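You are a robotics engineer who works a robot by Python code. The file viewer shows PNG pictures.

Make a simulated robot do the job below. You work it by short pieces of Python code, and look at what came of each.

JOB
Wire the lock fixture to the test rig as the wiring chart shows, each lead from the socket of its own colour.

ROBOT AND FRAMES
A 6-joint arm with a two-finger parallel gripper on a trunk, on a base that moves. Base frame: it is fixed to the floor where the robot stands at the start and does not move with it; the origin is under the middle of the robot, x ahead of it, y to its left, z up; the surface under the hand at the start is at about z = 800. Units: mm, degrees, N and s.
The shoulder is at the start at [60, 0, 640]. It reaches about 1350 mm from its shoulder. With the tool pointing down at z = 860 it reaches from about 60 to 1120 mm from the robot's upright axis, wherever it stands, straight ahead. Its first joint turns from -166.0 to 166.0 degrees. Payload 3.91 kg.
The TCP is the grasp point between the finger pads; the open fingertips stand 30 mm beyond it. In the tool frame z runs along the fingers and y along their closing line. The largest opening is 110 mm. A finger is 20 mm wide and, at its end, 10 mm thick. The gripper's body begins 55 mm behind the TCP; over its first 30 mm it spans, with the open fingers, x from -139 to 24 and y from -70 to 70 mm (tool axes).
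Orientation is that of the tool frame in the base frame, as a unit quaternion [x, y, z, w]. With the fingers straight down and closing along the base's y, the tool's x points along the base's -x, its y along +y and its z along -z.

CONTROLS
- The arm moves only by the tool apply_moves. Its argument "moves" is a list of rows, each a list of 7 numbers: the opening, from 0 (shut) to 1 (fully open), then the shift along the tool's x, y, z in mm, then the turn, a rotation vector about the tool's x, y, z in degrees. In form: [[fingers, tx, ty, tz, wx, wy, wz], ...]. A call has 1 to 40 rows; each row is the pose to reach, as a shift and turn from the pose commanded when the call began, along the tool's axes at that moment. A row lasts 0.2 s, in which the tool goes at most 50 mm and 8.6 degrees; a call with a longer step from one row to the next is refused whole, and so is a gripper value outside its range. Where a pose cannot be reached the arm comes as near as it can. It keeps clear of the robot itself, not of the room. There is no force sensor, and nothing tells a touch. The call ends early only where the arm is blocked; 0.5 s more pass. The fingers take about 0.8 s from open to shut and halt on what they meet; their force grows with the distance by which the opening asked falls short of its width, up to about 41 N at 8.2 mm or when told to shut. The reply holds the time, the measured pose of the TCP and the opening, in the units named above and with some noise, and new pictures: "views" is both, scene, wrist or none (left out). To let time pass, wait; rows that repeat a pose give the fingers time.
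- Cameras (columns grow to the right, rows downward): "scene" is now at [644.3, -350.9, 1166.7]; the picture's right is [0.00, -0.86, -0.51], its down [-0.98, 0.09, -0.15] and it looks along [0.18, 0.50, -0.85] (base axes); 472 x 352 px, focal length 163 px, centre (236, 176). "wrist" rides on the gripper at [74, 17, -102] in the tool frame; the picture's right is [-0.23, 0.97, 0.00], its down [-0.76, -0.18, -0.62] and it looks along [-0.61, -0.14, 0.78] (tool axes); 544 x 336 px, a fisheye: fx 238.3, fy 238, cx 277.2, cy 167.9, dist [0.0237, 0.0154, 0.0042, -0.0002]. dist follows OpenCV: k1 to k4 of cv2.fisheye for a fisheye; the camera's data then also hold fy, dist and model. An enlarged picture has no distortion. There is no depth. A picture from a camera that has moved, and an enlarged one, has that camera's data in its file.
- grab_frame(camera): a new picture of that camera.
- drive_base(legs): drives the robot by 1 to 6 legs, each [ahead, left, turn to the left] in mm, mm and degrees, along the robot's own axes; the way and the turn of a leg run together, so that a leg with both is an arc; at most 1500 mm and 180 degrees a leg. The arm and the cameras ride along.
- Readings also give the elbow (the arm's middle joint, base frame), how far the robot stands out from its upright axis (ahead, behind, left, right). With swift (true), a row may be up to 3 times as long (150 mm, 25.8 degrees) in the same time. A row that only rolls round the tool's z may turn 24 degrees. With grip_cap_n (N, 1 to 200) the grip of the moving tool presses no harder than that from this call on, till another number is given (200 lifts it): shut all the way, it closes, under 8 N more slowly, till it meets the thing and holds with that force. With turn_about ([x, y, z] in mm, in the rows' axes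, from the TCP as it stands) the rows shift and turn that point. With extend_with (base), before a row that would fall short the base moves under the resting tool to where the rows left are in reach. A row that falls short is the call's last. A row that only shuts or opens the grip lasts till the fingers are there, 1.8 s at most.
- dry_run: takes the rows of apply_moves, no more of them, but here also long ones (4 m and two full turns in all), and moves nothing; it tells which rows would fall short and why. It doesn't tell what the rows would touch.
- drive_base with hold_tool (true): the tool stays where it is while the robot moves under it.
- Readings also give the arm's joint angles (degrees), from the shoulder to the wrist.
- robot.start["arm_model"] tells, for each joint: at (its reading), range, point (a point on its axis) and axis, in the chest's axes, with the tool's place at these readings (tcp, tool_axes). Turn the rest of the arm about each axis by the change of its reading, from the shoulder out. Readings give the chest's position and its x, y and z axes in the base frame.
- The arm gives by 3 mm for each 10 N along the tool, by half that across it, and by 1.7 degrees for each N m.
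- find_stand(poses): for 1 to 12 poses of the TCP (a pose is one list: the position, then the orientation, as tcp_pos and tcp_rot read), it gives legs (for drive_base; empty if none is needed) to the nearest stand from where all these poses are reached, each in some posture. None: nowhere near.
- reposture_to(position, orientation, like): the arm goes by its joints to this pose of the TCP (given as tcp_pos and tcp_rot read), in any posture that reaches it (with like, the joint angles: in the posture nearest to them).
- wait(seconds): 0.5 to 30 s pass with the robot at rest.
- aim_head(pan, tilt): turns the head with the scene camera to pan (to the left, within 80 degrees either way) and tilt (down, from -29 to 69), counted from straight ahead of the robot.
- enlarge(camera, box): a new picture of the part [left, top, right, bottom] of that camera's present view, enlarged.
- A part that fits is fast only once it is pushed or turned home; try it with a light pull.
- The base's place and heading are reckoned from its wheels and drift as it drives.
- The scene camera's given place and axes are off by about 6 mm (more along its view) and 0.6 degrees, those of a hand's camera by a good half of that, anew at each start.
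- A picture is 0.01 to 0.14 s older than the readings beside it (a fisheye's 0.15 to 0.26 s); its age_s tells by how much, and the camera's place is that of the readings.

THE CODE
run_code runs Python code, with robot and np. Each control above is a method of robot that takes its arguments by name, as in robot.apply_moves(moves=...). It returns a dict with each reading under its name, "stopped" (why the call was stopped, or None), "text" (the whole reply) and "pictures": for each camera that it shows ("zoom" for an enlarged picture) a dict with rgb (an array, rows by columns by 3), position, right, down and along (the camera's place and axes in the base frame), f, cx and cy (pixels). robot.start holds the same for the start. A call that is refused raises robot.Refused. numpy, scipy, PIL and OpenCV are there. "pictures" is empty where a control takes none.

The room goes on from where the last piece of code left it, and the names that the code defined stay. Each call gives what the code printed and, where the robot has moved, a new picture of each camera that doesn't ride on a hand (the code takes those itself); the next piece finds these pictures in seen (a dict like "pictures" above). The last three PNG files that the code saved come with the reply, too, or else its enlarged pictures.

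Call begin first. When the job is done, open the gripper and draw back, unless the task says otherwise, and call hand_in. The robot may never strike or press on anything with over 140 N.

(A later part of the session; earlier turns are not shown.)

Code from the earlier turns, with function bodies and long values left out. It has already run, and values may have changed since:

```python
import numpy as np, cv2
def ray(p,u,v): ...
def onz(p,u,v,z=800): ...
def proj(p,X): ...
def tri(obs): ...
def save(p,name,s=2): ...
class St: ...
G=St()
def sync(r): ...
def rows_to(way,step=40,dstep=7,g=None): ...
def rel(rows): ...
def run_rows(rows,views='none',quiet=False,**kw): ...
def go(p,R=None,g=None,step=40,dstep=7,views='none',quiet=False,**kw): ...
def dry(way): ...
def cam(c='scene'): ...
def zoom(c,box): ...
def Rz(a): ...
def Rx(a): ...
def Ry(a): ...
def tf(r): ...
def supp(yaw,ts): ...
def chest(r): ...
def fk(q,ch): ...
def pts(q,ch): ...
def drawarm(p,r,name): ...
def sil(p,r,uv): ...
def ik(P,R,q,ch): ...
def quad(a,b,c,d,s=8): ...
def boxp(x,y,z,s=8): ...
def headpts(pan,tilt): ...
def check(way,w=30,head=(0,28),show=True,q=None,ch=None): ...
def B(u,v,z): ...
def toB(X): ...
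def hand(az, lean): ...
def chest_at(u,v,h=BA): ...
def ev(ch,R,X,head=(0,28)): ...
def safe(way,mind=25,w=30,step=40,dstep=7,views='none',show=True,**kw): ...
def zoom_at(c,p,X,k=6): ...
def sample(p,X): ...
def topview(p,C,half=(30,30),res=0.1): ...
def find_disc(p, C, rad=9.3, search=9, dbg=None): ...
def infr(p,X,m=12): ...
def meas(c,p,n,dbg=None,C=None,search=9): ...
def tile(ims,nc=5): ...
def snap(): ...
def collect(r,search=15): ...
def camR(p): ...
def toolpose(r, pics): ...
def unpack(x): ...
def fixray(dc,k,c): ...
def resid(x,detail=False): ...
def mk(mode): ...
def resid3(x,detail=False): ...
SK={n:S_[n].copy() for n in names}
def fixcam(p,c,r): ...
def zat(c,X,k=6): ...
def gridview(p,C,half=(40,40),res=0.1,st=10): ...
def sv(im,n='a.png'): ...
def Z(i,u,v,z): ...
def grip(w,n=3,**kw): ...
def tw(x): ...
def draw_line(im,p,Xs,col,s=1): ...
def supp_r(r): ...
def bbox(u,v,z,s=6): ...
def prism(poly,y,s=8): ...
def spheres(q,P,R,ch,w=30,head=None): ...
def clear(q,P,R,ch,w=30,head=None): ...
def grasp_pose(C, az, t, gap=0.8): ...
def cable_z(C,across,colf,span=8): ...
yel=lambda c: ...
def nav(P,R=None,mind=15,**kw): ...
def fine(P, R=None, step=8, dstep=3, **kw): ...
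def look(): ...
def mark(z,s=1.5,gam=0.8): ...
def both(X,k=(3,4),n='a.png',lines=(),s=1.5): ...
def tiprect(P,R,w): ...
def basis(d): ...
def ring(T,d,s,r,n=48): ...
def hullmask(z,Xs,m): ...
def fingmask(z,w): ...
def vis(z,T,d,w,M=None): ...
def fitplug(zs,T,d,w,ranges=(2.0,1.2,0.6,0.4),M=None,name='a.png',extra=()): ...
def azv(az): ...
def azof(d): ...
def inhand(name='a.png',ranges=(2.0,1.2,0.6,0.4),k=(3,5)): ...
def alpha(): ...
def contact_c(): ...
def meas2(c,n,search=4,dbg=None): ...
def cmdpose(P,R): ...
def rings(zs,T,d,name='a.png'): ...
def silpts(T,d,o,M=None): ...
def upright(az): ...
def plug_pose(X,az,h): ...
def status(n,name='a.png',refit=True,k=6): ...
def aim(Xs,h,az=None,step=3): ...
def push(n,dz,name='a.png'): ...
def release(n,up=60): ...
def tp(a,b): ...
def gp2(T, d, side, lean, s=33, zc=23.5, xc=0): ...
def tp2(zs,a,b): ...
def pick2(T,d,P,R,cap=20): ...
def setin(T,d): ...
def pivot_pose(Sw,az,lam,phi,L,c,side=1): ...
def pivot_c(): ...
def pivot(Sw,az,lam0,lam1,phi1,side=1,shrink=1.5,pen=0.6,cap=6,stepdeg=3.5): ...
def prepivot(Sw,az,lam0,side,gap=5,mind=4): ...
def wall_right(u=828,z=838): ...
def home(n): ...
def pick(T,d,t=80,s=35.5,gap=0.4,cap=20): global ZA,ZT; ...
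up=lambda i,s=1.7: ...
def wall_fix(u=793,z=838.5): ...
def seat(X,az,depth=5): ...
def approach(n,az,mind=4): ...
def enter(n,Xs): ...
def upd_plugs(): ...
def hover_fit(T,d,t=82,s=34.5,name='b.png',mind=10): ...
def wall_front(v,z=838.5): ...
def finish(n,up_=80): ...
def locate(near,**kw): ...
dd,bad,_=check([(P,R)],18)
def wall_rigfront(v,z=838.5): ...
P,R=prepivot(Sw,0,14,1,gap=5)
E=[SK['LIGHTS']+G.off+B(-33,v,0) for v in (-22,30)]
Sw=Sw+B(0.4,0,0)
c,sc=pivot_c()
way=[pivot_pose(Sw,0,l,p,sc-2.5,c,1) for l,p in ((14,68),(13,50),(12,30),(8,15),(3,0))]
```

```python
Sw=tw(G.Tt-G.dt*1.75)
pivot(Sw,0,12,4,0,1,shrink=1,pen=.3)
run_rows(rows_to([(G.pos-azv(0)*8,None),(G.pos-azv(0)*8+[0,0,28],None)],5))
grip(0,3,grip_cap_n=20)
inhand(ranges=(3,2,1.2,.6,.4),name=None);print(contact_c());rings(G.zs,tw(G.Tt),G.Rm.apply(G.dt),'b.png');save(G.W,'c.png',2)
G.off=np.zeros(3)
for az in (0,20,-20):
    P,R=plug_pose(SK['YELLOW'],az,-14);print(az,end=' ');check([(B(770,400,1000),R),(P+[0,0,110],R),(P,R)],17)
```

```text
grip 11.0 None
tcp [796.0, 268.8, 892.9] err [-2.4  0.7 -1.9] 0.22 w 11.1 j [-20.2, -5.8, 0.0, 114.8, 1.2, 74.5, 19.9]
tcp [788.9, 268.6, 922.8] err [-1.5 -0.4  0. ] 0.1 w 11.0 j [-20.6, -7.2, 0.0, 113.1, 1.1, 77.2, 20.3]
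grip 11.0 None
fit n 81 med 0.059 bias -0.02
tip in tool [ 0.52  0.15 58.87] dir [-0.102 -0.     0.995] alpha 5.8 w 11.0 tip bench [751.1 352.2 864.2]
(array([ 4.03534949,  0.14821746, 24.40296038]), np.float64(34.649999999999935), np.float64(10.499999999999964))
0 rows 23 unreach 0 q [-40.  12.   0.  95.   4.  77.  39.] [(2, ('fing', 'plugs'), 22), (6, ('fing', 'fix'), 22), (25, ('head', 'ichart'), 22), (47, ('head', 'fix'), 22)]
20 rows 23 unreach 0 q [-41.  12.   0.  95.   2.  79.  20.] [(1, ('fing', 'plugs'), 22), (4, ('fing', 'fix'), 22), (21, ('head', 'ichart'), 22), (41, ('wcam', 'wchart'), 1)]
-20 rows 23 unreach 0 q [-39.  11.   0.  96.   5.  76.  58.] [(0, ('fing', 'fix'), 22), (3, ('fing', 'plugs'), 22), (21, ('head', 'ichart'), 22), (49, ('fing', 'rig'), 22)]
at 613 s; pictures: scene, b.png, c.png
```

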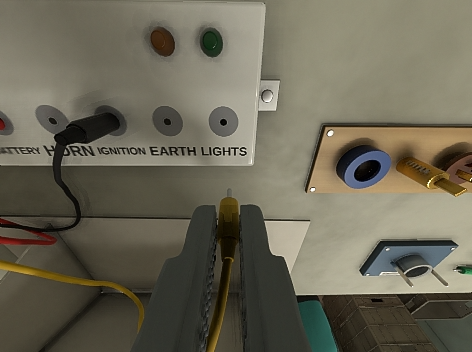

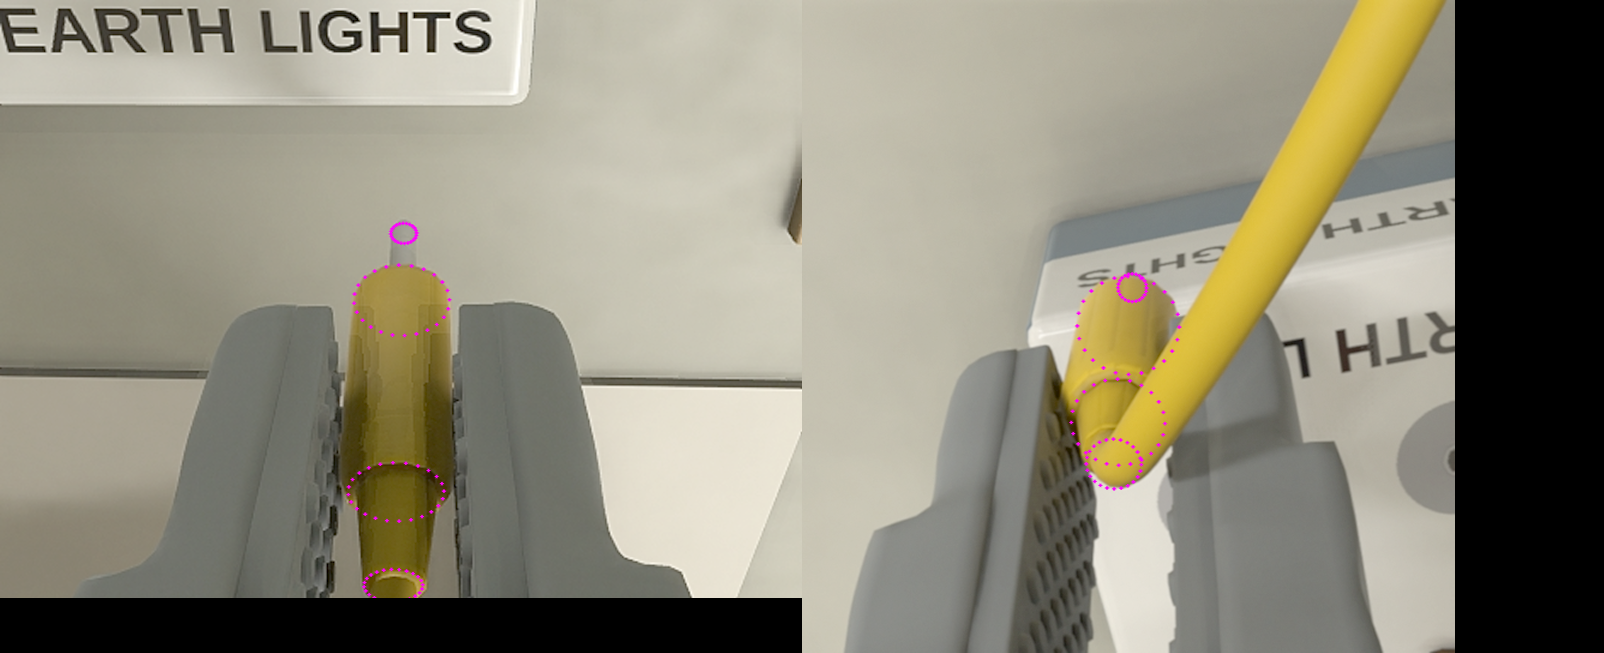

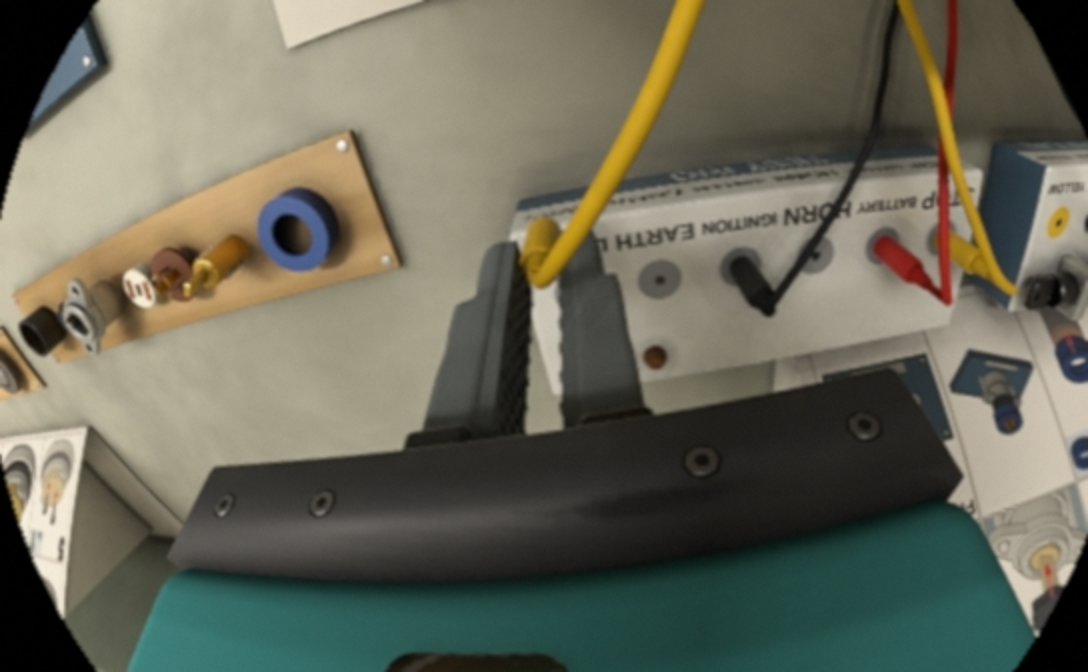

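```python
grip(0,3,grip_cap_n=200)
R=upright(0)
safe([(B(770,360,1000),R),(B(785,450,1100),R),(B(785,540,1130),R),(B(790,627,1100),R)],mind=20,w=12,step=12)
look();save(G.S,'a.png',2)
nav(B(795,627,985),R,step=10)
look();save(G.S,'b.png',2);save(G.W,'c.png',2)
```

```text
grip 10.7 None
rows 21 unreach 0 q [-41.  10.   0.  75.   4.  99.  41.] [(47, ('wcam', 'wchart'), 0), (62, ('fing', 'plugs'), 0), (65, ('fing', 'rig'), 0), (65, ('fore', 'wchart'), 0)]
tcp [852.2, 537.2, 1099.5] err [-0.9 -0.8 -0.5] 0.23 w 10.7 j [-40.9, 9.8, 0.0, 75.6, 3.9, 98.8, 41.4]
rows 6 unreach 0 q [-40.  10.   0.  88.   4.  87.  40.] [(71, ('upper', 'wchart'), 0), (75, ('fing', 'plugs'), 5), (76, ('head', 'ichart'), 5), (79, ('fing', 'fix'), 5)]
tcp [857.2, 536.4, 984.8] err [-0.9 -1.1 -0.2] 0.35 w 10.7 j [-40.7, 9.4, 0.0, 88.1, 3.8, 86.7, 40.3]
at 626 s; pictures: scene, a.png, b.png, c.png
```

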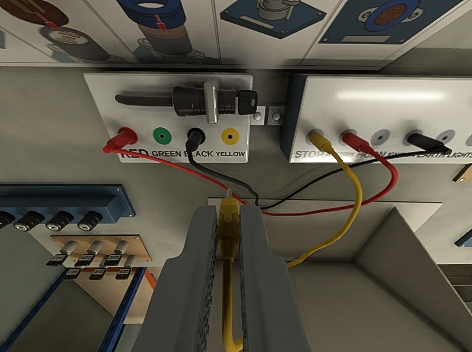

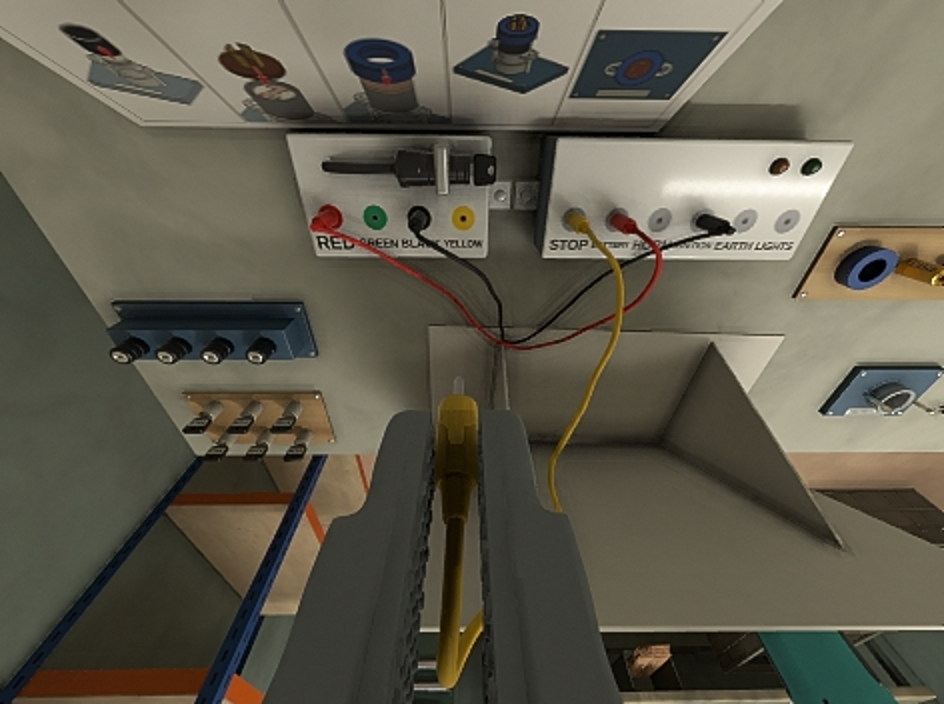

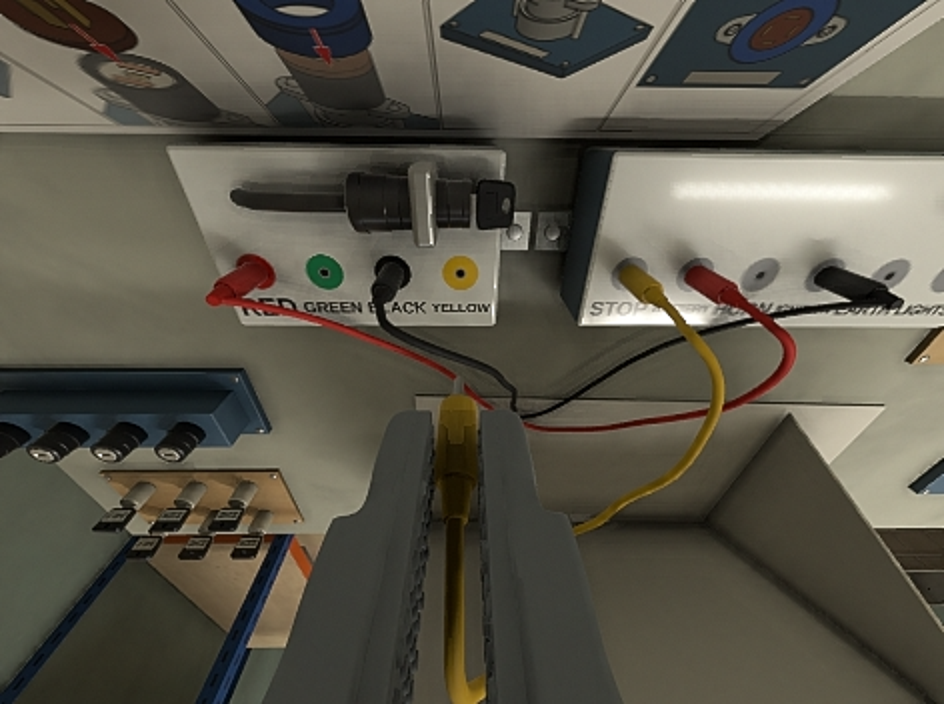

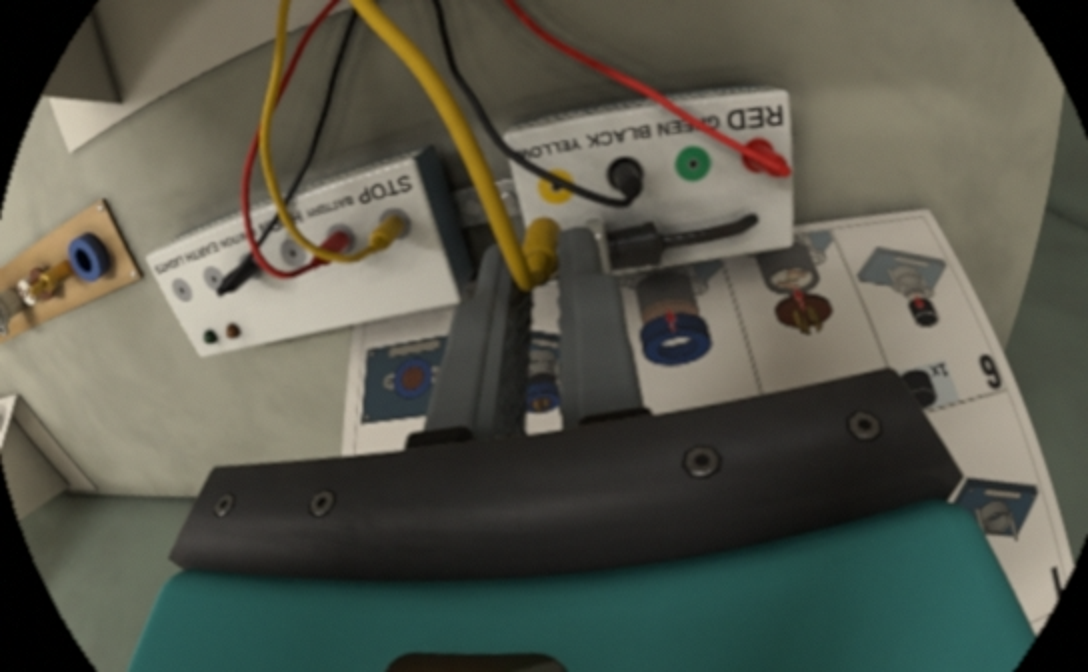

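```python
def match(ps,pw,s=2):
    pw=np.array(pw,float)/s;W=np.vstack([np.linspace(a,b,20) for a,b in zip(pw,pw[1:])]);o=[]
    for q in np.array(ps,float)/s:
        r=[tri([(G.S,*q),(G.W,*w)]) for w in W];i=np.argmin([x[1][0] for x in r]);o.append(np.r_[toB(r[i][0]),r[i][1][0]].round(1))
    return np.array(o)
print(match([(383,298),(380,318),(392,335),(420,350),(470,365),(505,382)],[(628,198),(610,202),(590,197),(555,183),(510,152),(470,110),(445,50),(437,0)]))
inhand(ranges=(1.5,.8,.4),name=None);locate('YELLOW')
```

```text
[[7.991e+02 6.594e+02 8.829e+02 4.000e-01]
 [7.954e+02 6.586e+02 8.948e+02 4.000e-01]
 [7.927e+02 6.528e+02 9.039e+02 0.000e+00]
 [7.878e+02 6.418e+02 9.073e+02 2.000e-01]
 [7.734e+02 6.217e+02 8.979e+02 1.000e-01]
 [7.506e+02 6.028e+02 8.818e+02 0.000e+00]]
fit n 83 med 0.055 bias -0.02
tip in tool [ 0.19  0.12 58.84] dir [-0.124 -0.001  0.992] alpha 7.1 w 10.7 tip bench [788.1 625.8 926.2]
locate [('YELLOW', 's', 120, 9.65), ('GREEN', 's', 120, 9.64), ('HORN', 's', 120, 9.67), ('EARTH', 's', 80, 9.69), ('YELLOW', 'w', 96, 9.58), ('GREEN', 'w', 120, 9.58), ('HORN', 'w', 99, 9.61), ('EARTH', 'w', 81, 9.62)] off [ 0.73 -0.9   0.82] [-0.11  0.01  0.13] sd [0.05 0.07 0.12] rms 0.23
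at 626 s; pictures: scene, 1335_zoom.png, 1336_zoom.png, 1337_zoom.png
```

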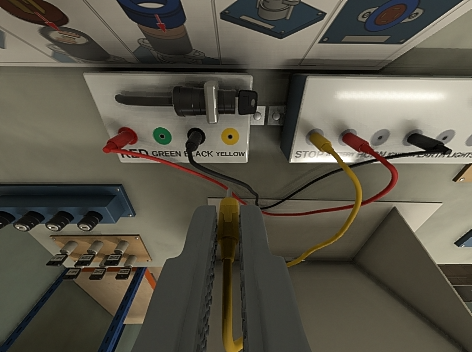

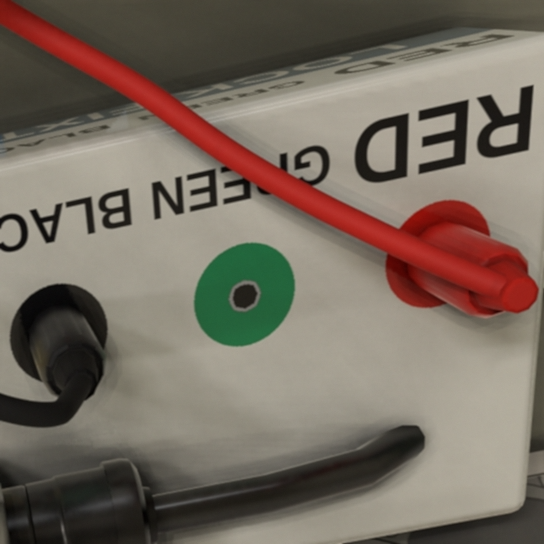

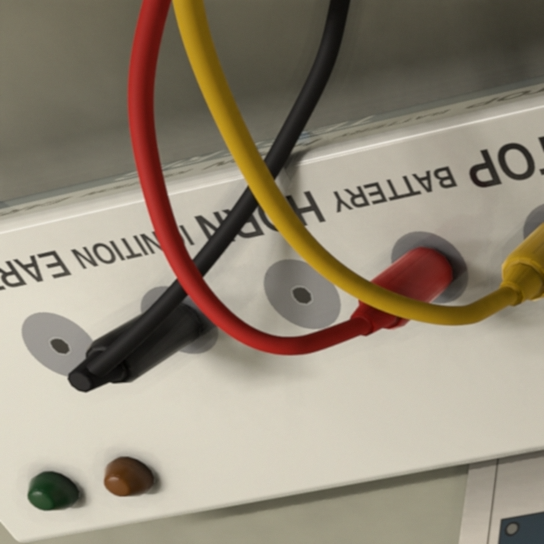

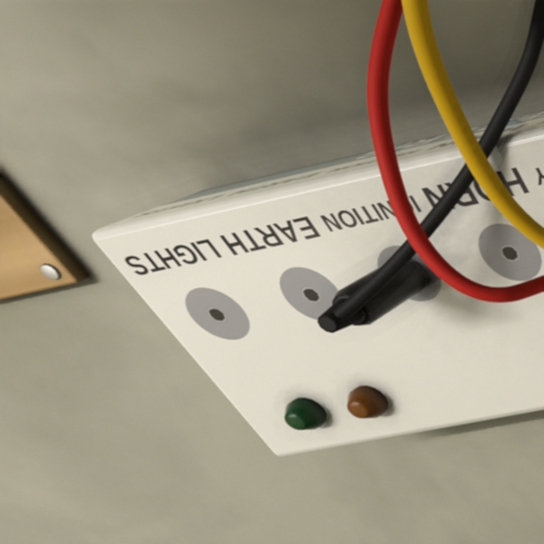

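```python
P,R=plug_pose(SK['YELLOW']+G.off+B(7,-2,0),0,70);nav(P,R,step=10,mind=4)
P,R=plug_pose(SK['YELLOW']+G.off+B(6,-1,0),0,20);nav(P,R,step=6,mind=4)
P,R=plug_pose(SK['YELLOW']+G.off,0,8);nav(P,R,step=4,mind=3)
Xs=status('YELLOW','c.png');aim(Xs,2.5,0);Xs=status('YELLOW','b.png');save(G.W,'a.png',2)
```

```text
rows 1 unreach 0 q [-39.  11.   0.  87.   5.  87.  39.] [(54, ('head', 'ichart'), 0), (66, ('upper', 'wchart'), 0), (67, ('fing', 'fix'), 0), (68, ('fing', 'plugs'), 0)]
tcp [872.5, 532.6, 974.6] err [-1.6 -0.2 -0.7] 0.36 w 10.7 j [-39.4, 10.8, 0.0, 87.4, 4.3, 87.0, 39.0]
rows 3 unreach 0 q [-39.  12.   0.  92.   5.  82.  39.] [(17, ('fing', 'fix'), 2), (26, ('fing', 'plugs'), 2), (31, ('head', 'ichart'), 2), (64, ('upper', 'wchart'), 2)]
tcp [872.8, 533.0, 925.4] err [-0.4 -0.9  0.1] 0.36 w 10.7 j [-39.5, 11.3, 0.0, 91.8, 4.4, 82.0, 38.7]
rows 1 unreach 0 q [-40.  11.   0.  93.   5.  81.  39.] [(8, ('fing', 'fix'), 0), (21, ('fing', 'plugs'), 0), (31, ('head', 'ichart'), 0), (65, ('fore', 'wchart'), 0)]
tcp [866.2, 534.8, 912.4] err [-1.1 -0.7 -0.9] 0.36 w 10.7 j [-39.9, 11.2, 0.0, 93.4, 4.4, 80.5, 39.0]
fit n 78 med 0.078 bias -0.02
tip in tool [ 0.36  0.2  59.  ] dir [-0.119  0.     0.993] alpha 6.8 w 10.7 tip bench [796.  625.6 853.7]
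locate [('YELLOW', 's', 112, 9.54), ('GREEN', 's', 120, 9.54), ('HORN', 's', 120, 9.52), ('YELLOW', 'w', 61, 9.53), ('GREEN', 'w', 120, 9.53), ('EARTH', 'w', 69, 9.52), ('LIGHTS', 'w', 120, 9.55)] off [ 0.38 -0.45  0.07] [ 0.01 -0.    0.01] sd [0.05 0.07 0.07] rms 0.53
YELLOW tip-socket (u,v,z) [-0.55 -1.11  7.51] tilt [-0.08 -0.01]
tcp [867.6, 537.6, 907.3] err [-0.3  1.1 -1. ] 0.29 w 10.7 j [-39.9, 11.4, 0.0, 93.7, 4.5, 80.1, 39.4]
fit n 79 med 0.065 bias -0.02
tip in tool [ 0.21  0.07 58.85] dir [-0.124 -0.002  0.992] alpha 7.1 w 10.7 tip bench [797.1 628.  848.9]
locate [('YELLOW', 's', 112, 9.61), ('GREEN', 's', 120, 9.6), ('HORN', 's', 120, 9.64), ('YELLOW', 'w', 65, 9.59), ('GREEN', 'w', 120, 9.57), ('LIGHTS', 'w', 120, 9.63)] off [0.5  1.15 0.09] [-0.09  0.01 -0.05] sd [0.05 0.06 0.07] rms 0.4
YELLOW tip-socket (u,v,z) [ 0.4  -0.29  2.74] tilt [ 0.13 -0.27]
at 632 s; pictures: scene, c.png, b.png, a.png
```

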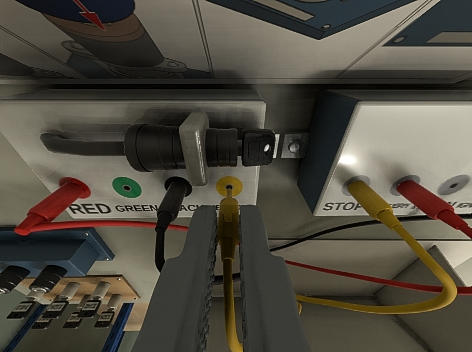

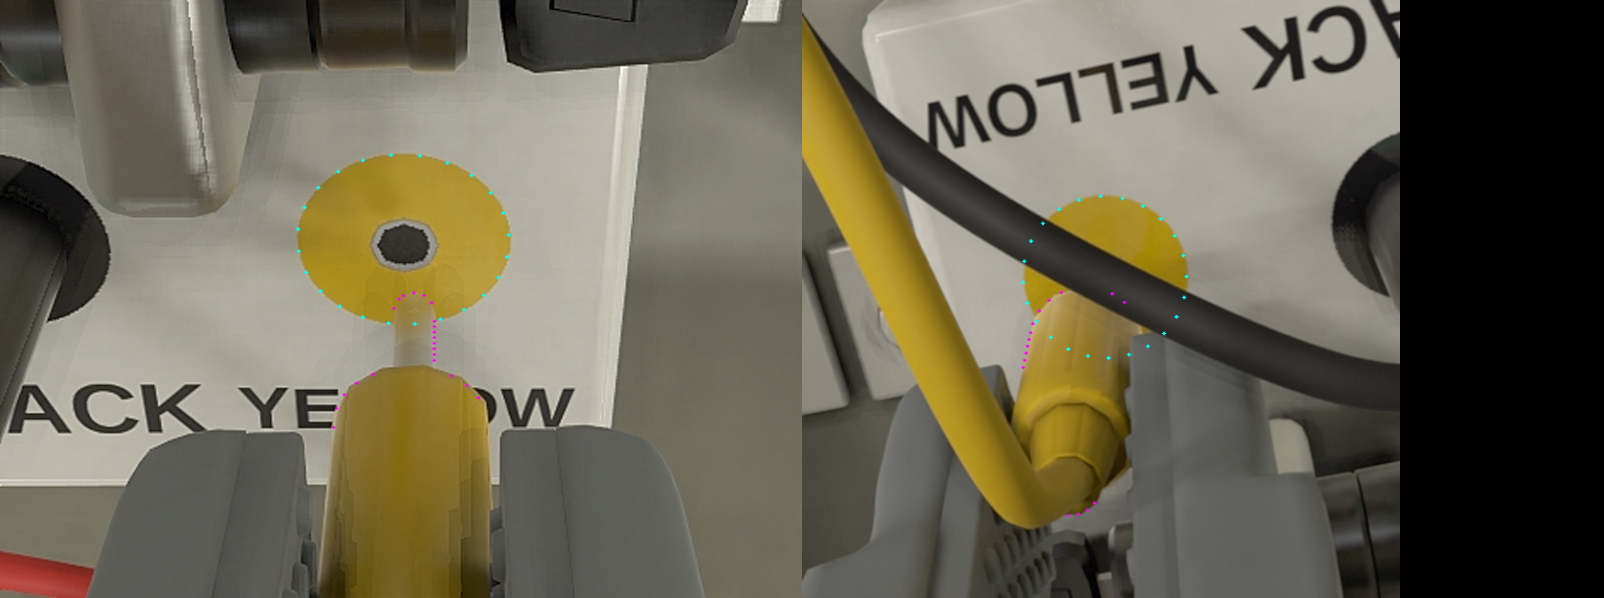

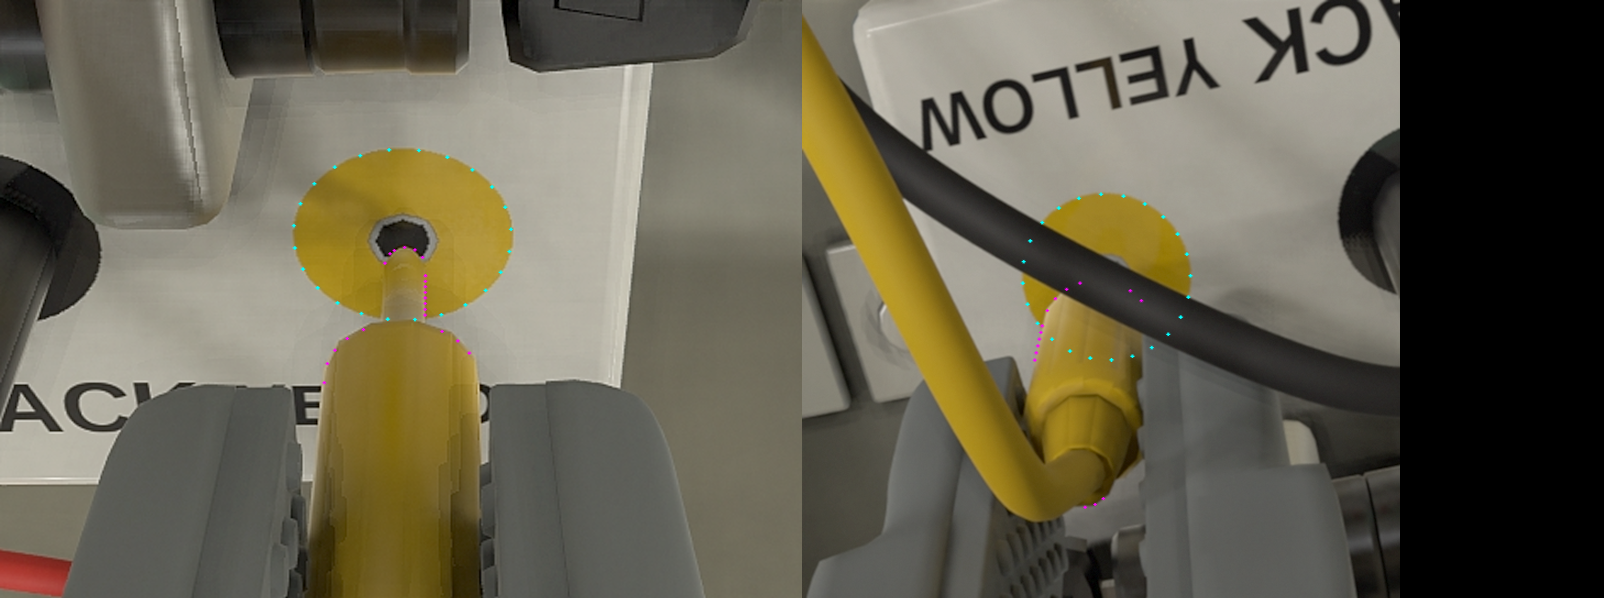

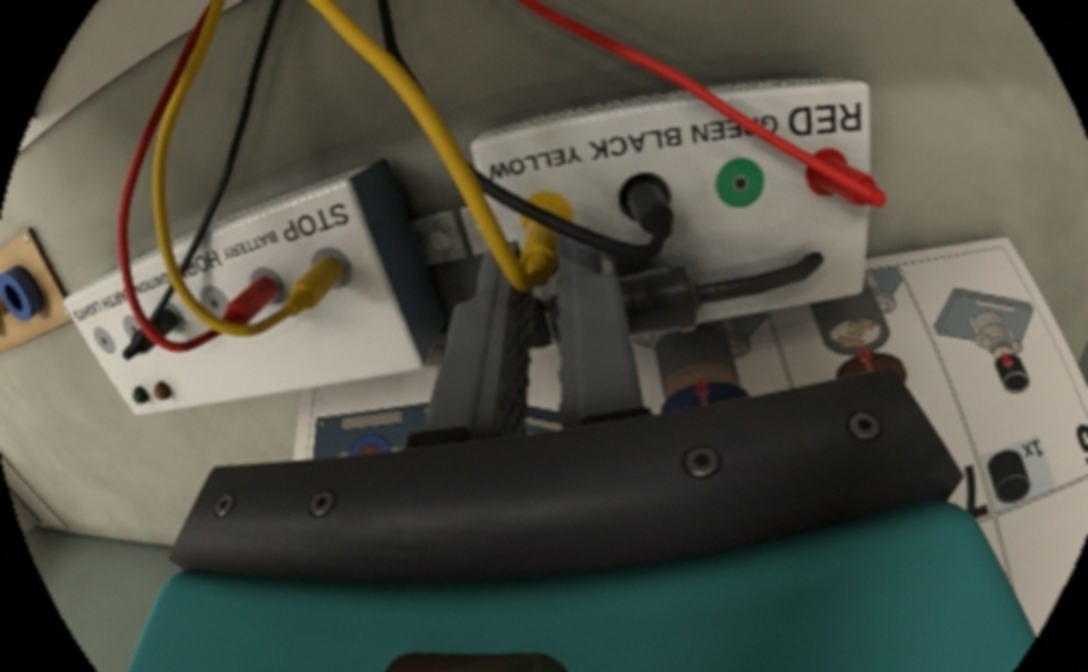

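```python
Xs=enter('YELLOW',Xs)
```

```text
tcp [867.3, 536.1, 900.9] err [-0.3 -0.7  1.4] 0.2 w 10.7 j [-40.0, 11.5, 0.0, 94.3, 4.5, 79.3, 39.4]
fit n 78 med 0.073 bias 0.02
tip in tool [1.100e-01 1.000e-02 5.923e+01] dir [-0.122 -0.004  0.992] alpha 7.0 w 10.7 tip bench [797.  626.6 842. ]
locate [('YELLOW', 's', 93, 9.68), ('GREEN', 's', 120, 9.68), ('YELLOW', 'w', 62, 9.6), ('GREEN', 'w', 120, 9.61), ('HORN', 'w', 87, 9.59), ('LIGHTS', 'w', 120, 9.64)] off [ 0.95 -0.28  0.6 ] [-0.04  0.   -0.07] sd [0.05 0.07 0.08] rms 0.24
YELLOW tip-socket (u,v,z) [-0.15 -0.23 -4.67] tilt [ 0.03 -0.29]
at 634 s; pictures: scene, a.png
```

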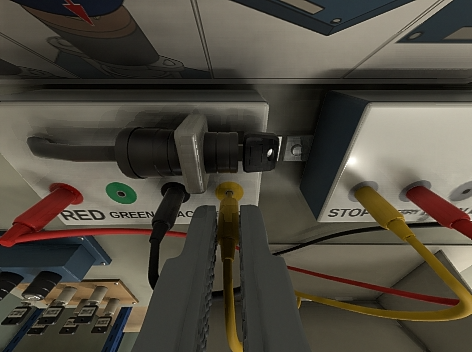

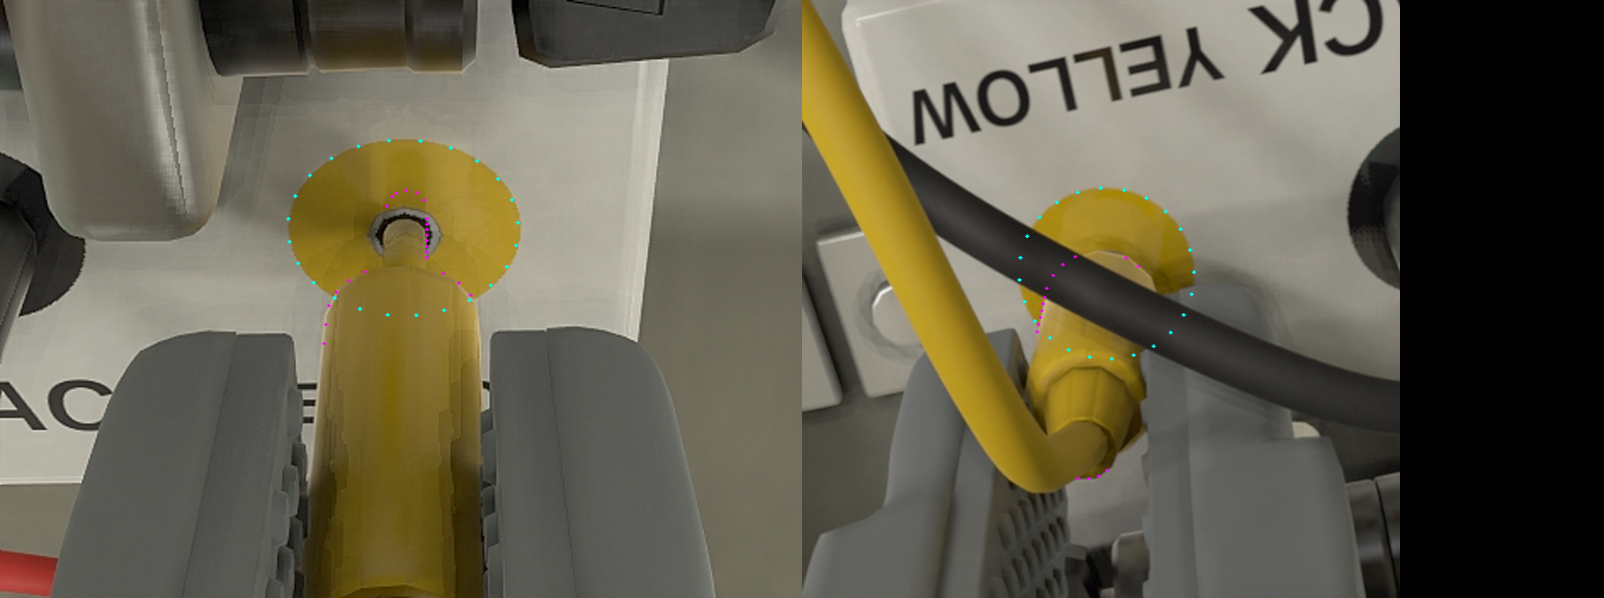

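```python
home('YELLOW')
```

```text
tcp [867.7, 536.1, 891.2] err [ 0.1 -0.7  6.7] 0.07 w 10.7 j [-39.9, 11.7, 0.0, 95.1, 4.6, 78.3, 39.2]
fit n 66 med 0.042 bias 0.02
tip in tool [ 0.12  0.25 58.87] dir [-0.127  0.001  0.992] alpha 7.3 w 10.7 tip bench [797.4 627.  832.8]
locate [('YELLOW', 's', 74, 9.63), ('GREEN', 's', 120, 9.63), ('GREEN', 'w', 120, 9.6), ('HORN', 'w', 86, 9.59), ('LIGHTS', 'w', 120, 9.63)] off [ 1.31 -0.12  0.76] [-0.04  0.    0.03] sd [0.05 0.08 0.07] rms 0.28
YELLOW tip-socket (u,v,z) [-8.000e-02  1.000e-02 -1.406e+01] tilt [0.31 0.15]
tcp [867.7, 536.1, 891.2] err [ 0.1 -0.7  9.7] 0.06 w 10.7 j [-39.9, 11.8, 0.0, 95.0, 4.7, 78.4, 39.2]
fit n 62 med 0.056 bias -0.02
tip in tool [ 0.11  0.28 58.97] dir [-0.126  0.002  0.992] alpha 7.2 w 10.7 tip bench [797.4 627.1 832.7]
locate [('YELLOW', 's', 74, 9.61), ('GREEN', 's', 120, 9.61), ('GREEN', 'w', 120, 9.59), ('HORN', 'w', 86, 9.59), ('LIGHTS', 'w', 120, 9.64)] off [ 1.33 -0.11  0.8 ] [-0.09  0.01  0.03] sd [0.05 0.08 0.07] rms 0.29
YELLOW tip-socket (u,v,z) [ -0.11   0.03 -14.19] tilt [0.11 0.19]
tcp [867.8, 536.2, 891.2] err [ 0.2 -0.6 -1.3] 0.2 w 10.7 j [-39.9, 11.7, 0.0, 95.0, 4.6, 78.5, 39.3]
fit n 66 med 0.046 bias 0.0
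tip in tool [ 0.15  0.34 58.8 ] dir [-0.127  0.003  0.992] alpha 7.3 w 10.7 tip bench [797.4 627.1 832.9]
locate [('YELLOW', 's', 74, 9.6), ('GREEN', 's', 120, 9.61), ('GREEN', 'w', 120, 9.59), ('HORN', 'w', 86, 9.57), ('LIGHTS', 'w', 120, 9.61)] off [ 1.29 -0.12  0.76] [-0.02  0.   -0.08] sd [0.05 0.08 0.07] rms 0.3
YELLOW tip-socket (u,v,z) [ -0.09   0.08 -14.  ] tilt [0.29 0.13]
at 639 s; pictures: scene, b.png, a.png
```

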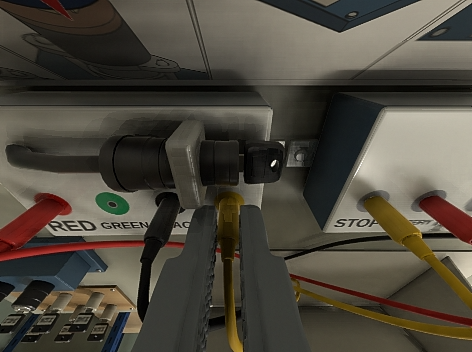

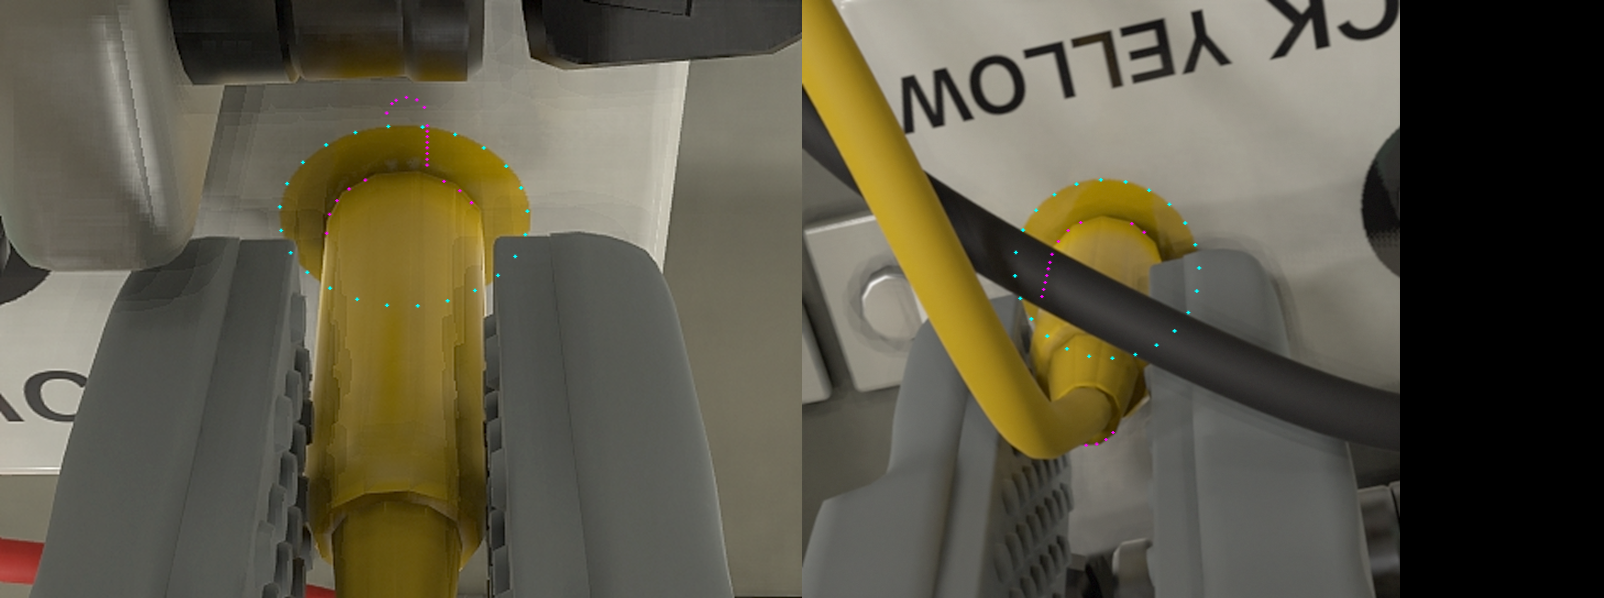

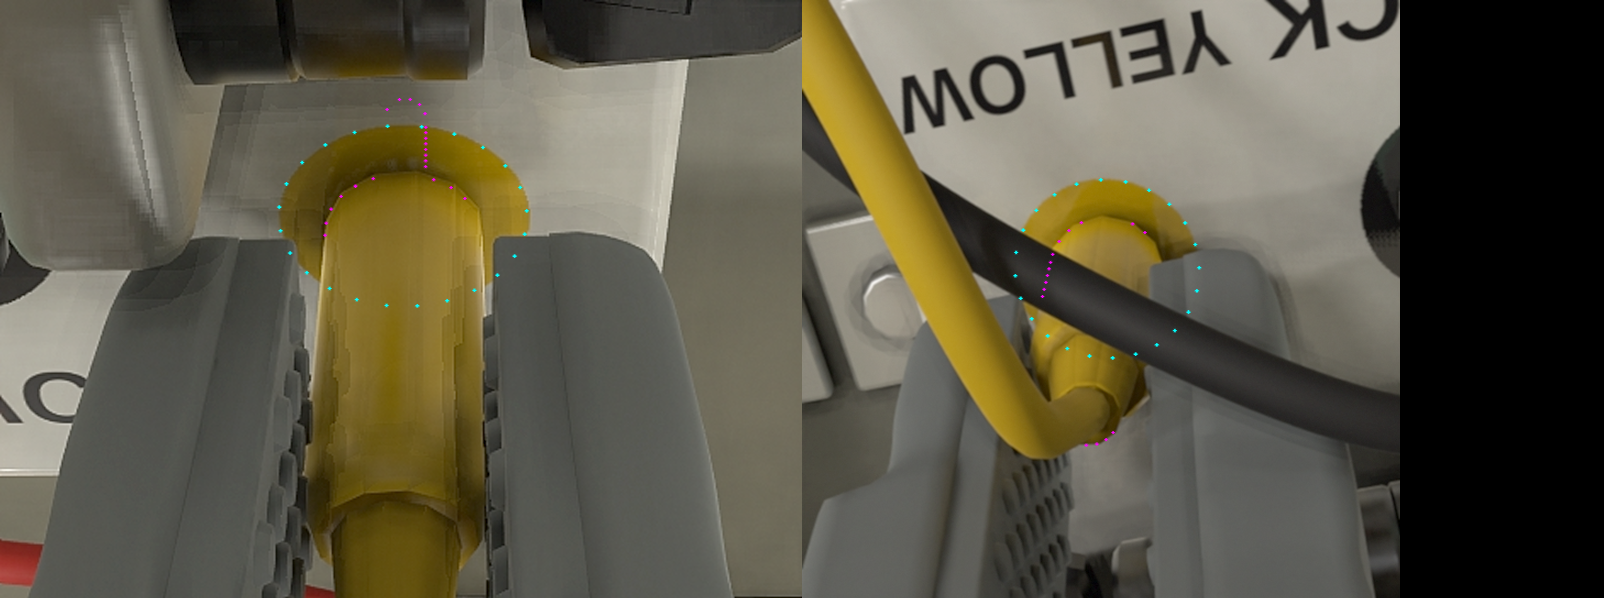

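```python
release('YELLOW',90);upd_plugs();grip(110,4)
nav(B(830,540,1070),hand(0,0),step=25)
look();save(G.S,'a.png',2.4)
nav(B(760,200,1130),hand(-45,0),step=30)
nav(B(640,-60,1060),hand(-90,0),step=30)
look();save(G.S,'b.png',2.4);save(G.W,'c.png',2)
```

```text
grip 16.6 None
tcp [881.6, 534.6, 978.7] err [-0.7 -0.6 -2.3] 0.2 w 16.6 j [-39.2, 11.6, 0.0, 85.8, 4.4, 87.8, 39.3]
grip 109.8 None
rows 7 unreach 0 q [-34.   6.   0.  84.   0.  90.  34.] [(57, ('head', 'ichart'), 0), (66, ('upper', 'wchart'), 0), (83, ('fing', 'plugs'), 0), (88, ('fing', 'fix'), 0)]
tcp [882.7, 445.5, 1068.6] err [-0.8 -1.7 -1.4] 0.16 w 109.8 j [-34.0, 5.5, 0.0, 83.9, -0.1, 90.2, 34.2]
rows 18 unreach 0 q [ -3. -11.   0.  95.   0.  96.  48.] [(87, ('upper', 'wchart'), 0), (102, ('head', 'ichart'), 0), (116, ('head', 'wall'), 0), (120, ('fing', 'wchart'), 14)]
tcp [777.6, 115.6, 1129.1] err [ 0.4 -1.2 -0.9] 0.12 w 109.8 j [-3.1, -11.2, 0.0, 95.0, -0.1, 96.0, 48.2]
rows 15 unreach 0 q [ 34. -17.   0. 107.   0.  90.  57.] [(124, ('fore', 'fchart'), 0), (124, ('fore', 'fix'), 0), (124, ('fore', 'gus'), 0), (124, ('fore', 'ichart'), 0)]
tcp [629.7, -130.1, 1057.6] err [-0.1 -1.3 -2.4] 0.35 w 109.8 j [33.7, -17.0, 0.0, 107.2, 0.0, 89.4, 56.5]
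at 655 s; pictures: scene, a.png, b.png, c.png
```

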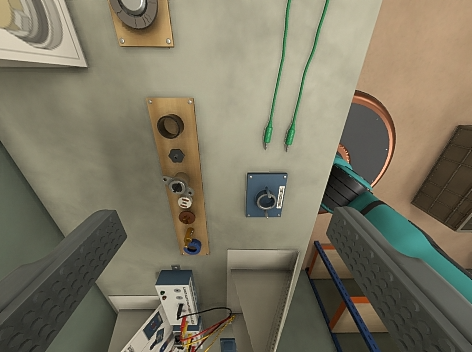

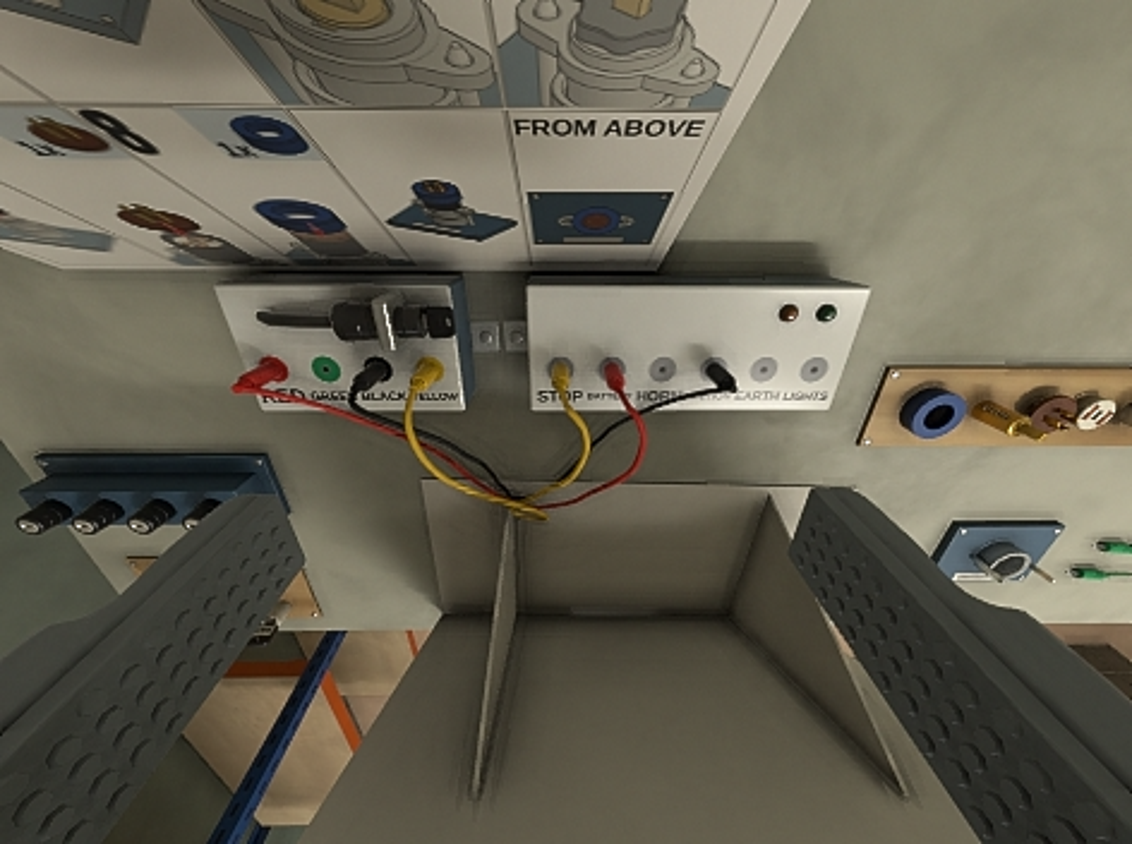

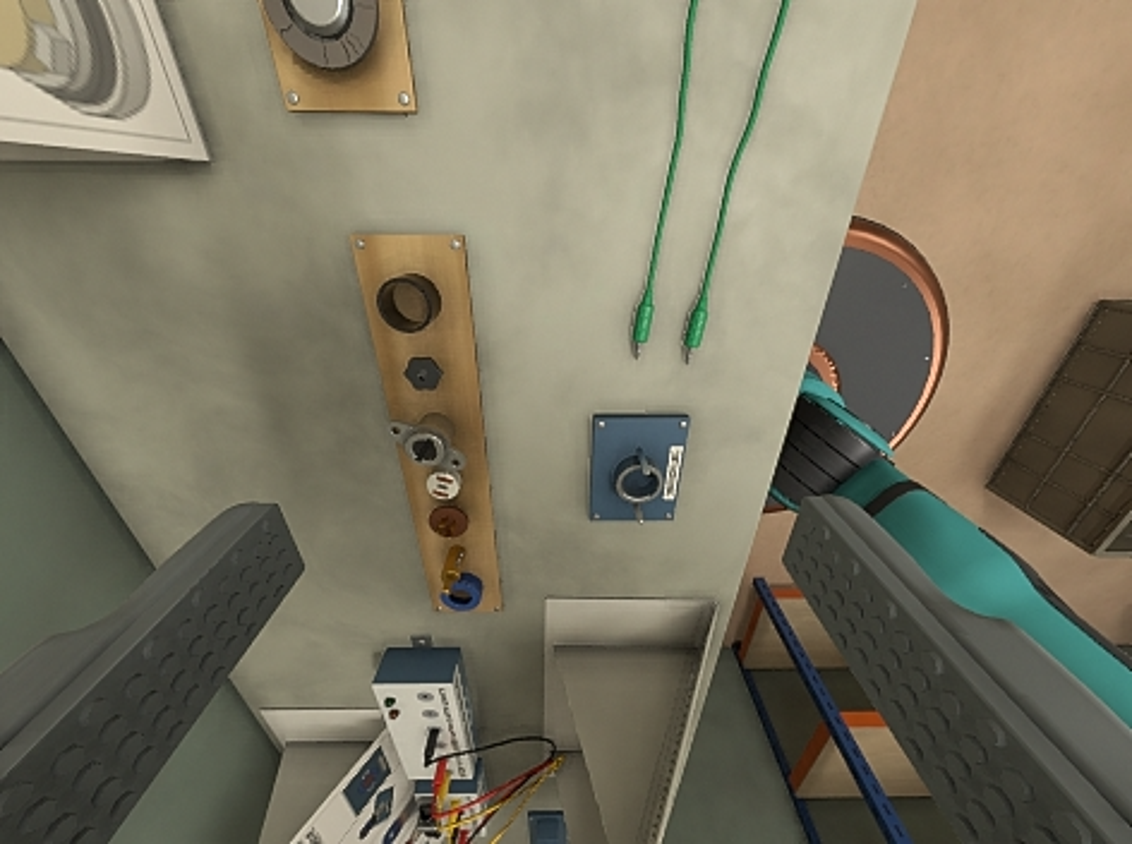

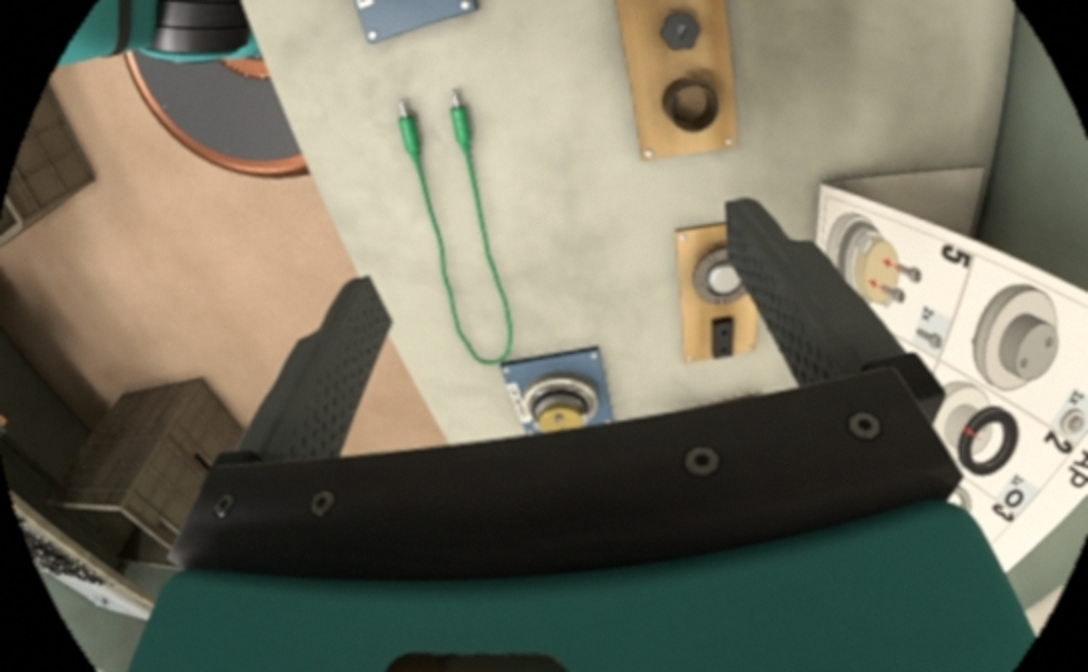

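```python
grip(18)
nav(B(545,-270,980),hand(90,0),step=25)
look()
sv(tile([gridview(G.S,B(545,-295,803),(80,80),0.22,20),gridview(G.W,B(545,-295,803),(80,80),0.22,20)],2),'a.png');save(G.W,'b.png',2);save(G.S,'c.png',2)
```

```text
grip 18.3 None
rows 36 unreach 9 q [ 60.  -8.   0. 108.  -0.  80. 210.] [(118, ('upper', 'wchart'), 35), (124, ('fore', 'fchart'), 0), (124, ('fore', 'fix'), 0), (124, ('fore', 'gus'), 0)]
Traceback (most recent call last):
  File "code129", line 2, in <module>
    nav(B(545,-270,980),hand(90,0),step=25)
    ~~~^^^^^^^^^^^^^^^^^^^^^^^^^^^^^^^^^^^^
  File "code38", line 4, in nav
    return safe([(P,R)],mind=mind,w=G.g*110,**kw)
  File "code20", line 5, in safe
    if bad or d<mind: raise Exception('not safe %s %s'%(d,bad))
                      ^^^^^^^^^^^^^^^^^^^^^^^^^^^^^^^^^^^^^^^^^
Exception: not safe 118 9
at 656 s; pictures: scene
```

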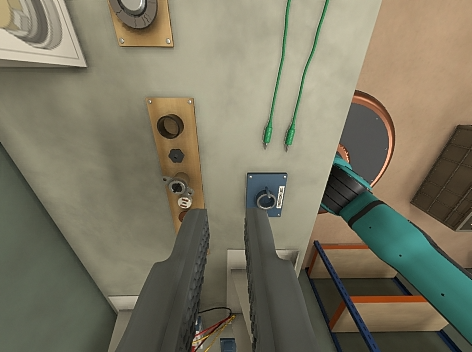

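```python
nav(B(545,-280,970),hand(0,0),step=25)
look()
sv(tile([gridview(G.S,B(545,-295,803),(80,80),0.22,20),gridview(G.W,B(545,-295,803),(80,80),0.22,20)],2),'a.png');save(G.W,'b.png',2);save(G.S,'c.png',2)
```

```text
rows 19 unreach 0 q [ 60.  -7.   0. 108.  -0.  79. -60.] [(117, ('upper', 'wchart'), 18), (124, ('fore', 'fchart'), 0), (124, ('fore', 'fix'), 0), (124, ('fore', 'gus'), 0)]
tcp [512.3, -337.3, 968.1] err [ 0.7 -0.1 -1.9] 0.29 w 18.3 j [60.7, -7.2, 0.0, 108.1, 0.1, 79.2, -60.6]
at 661 s; pictures: scene, a.png, b.png, c.png
```

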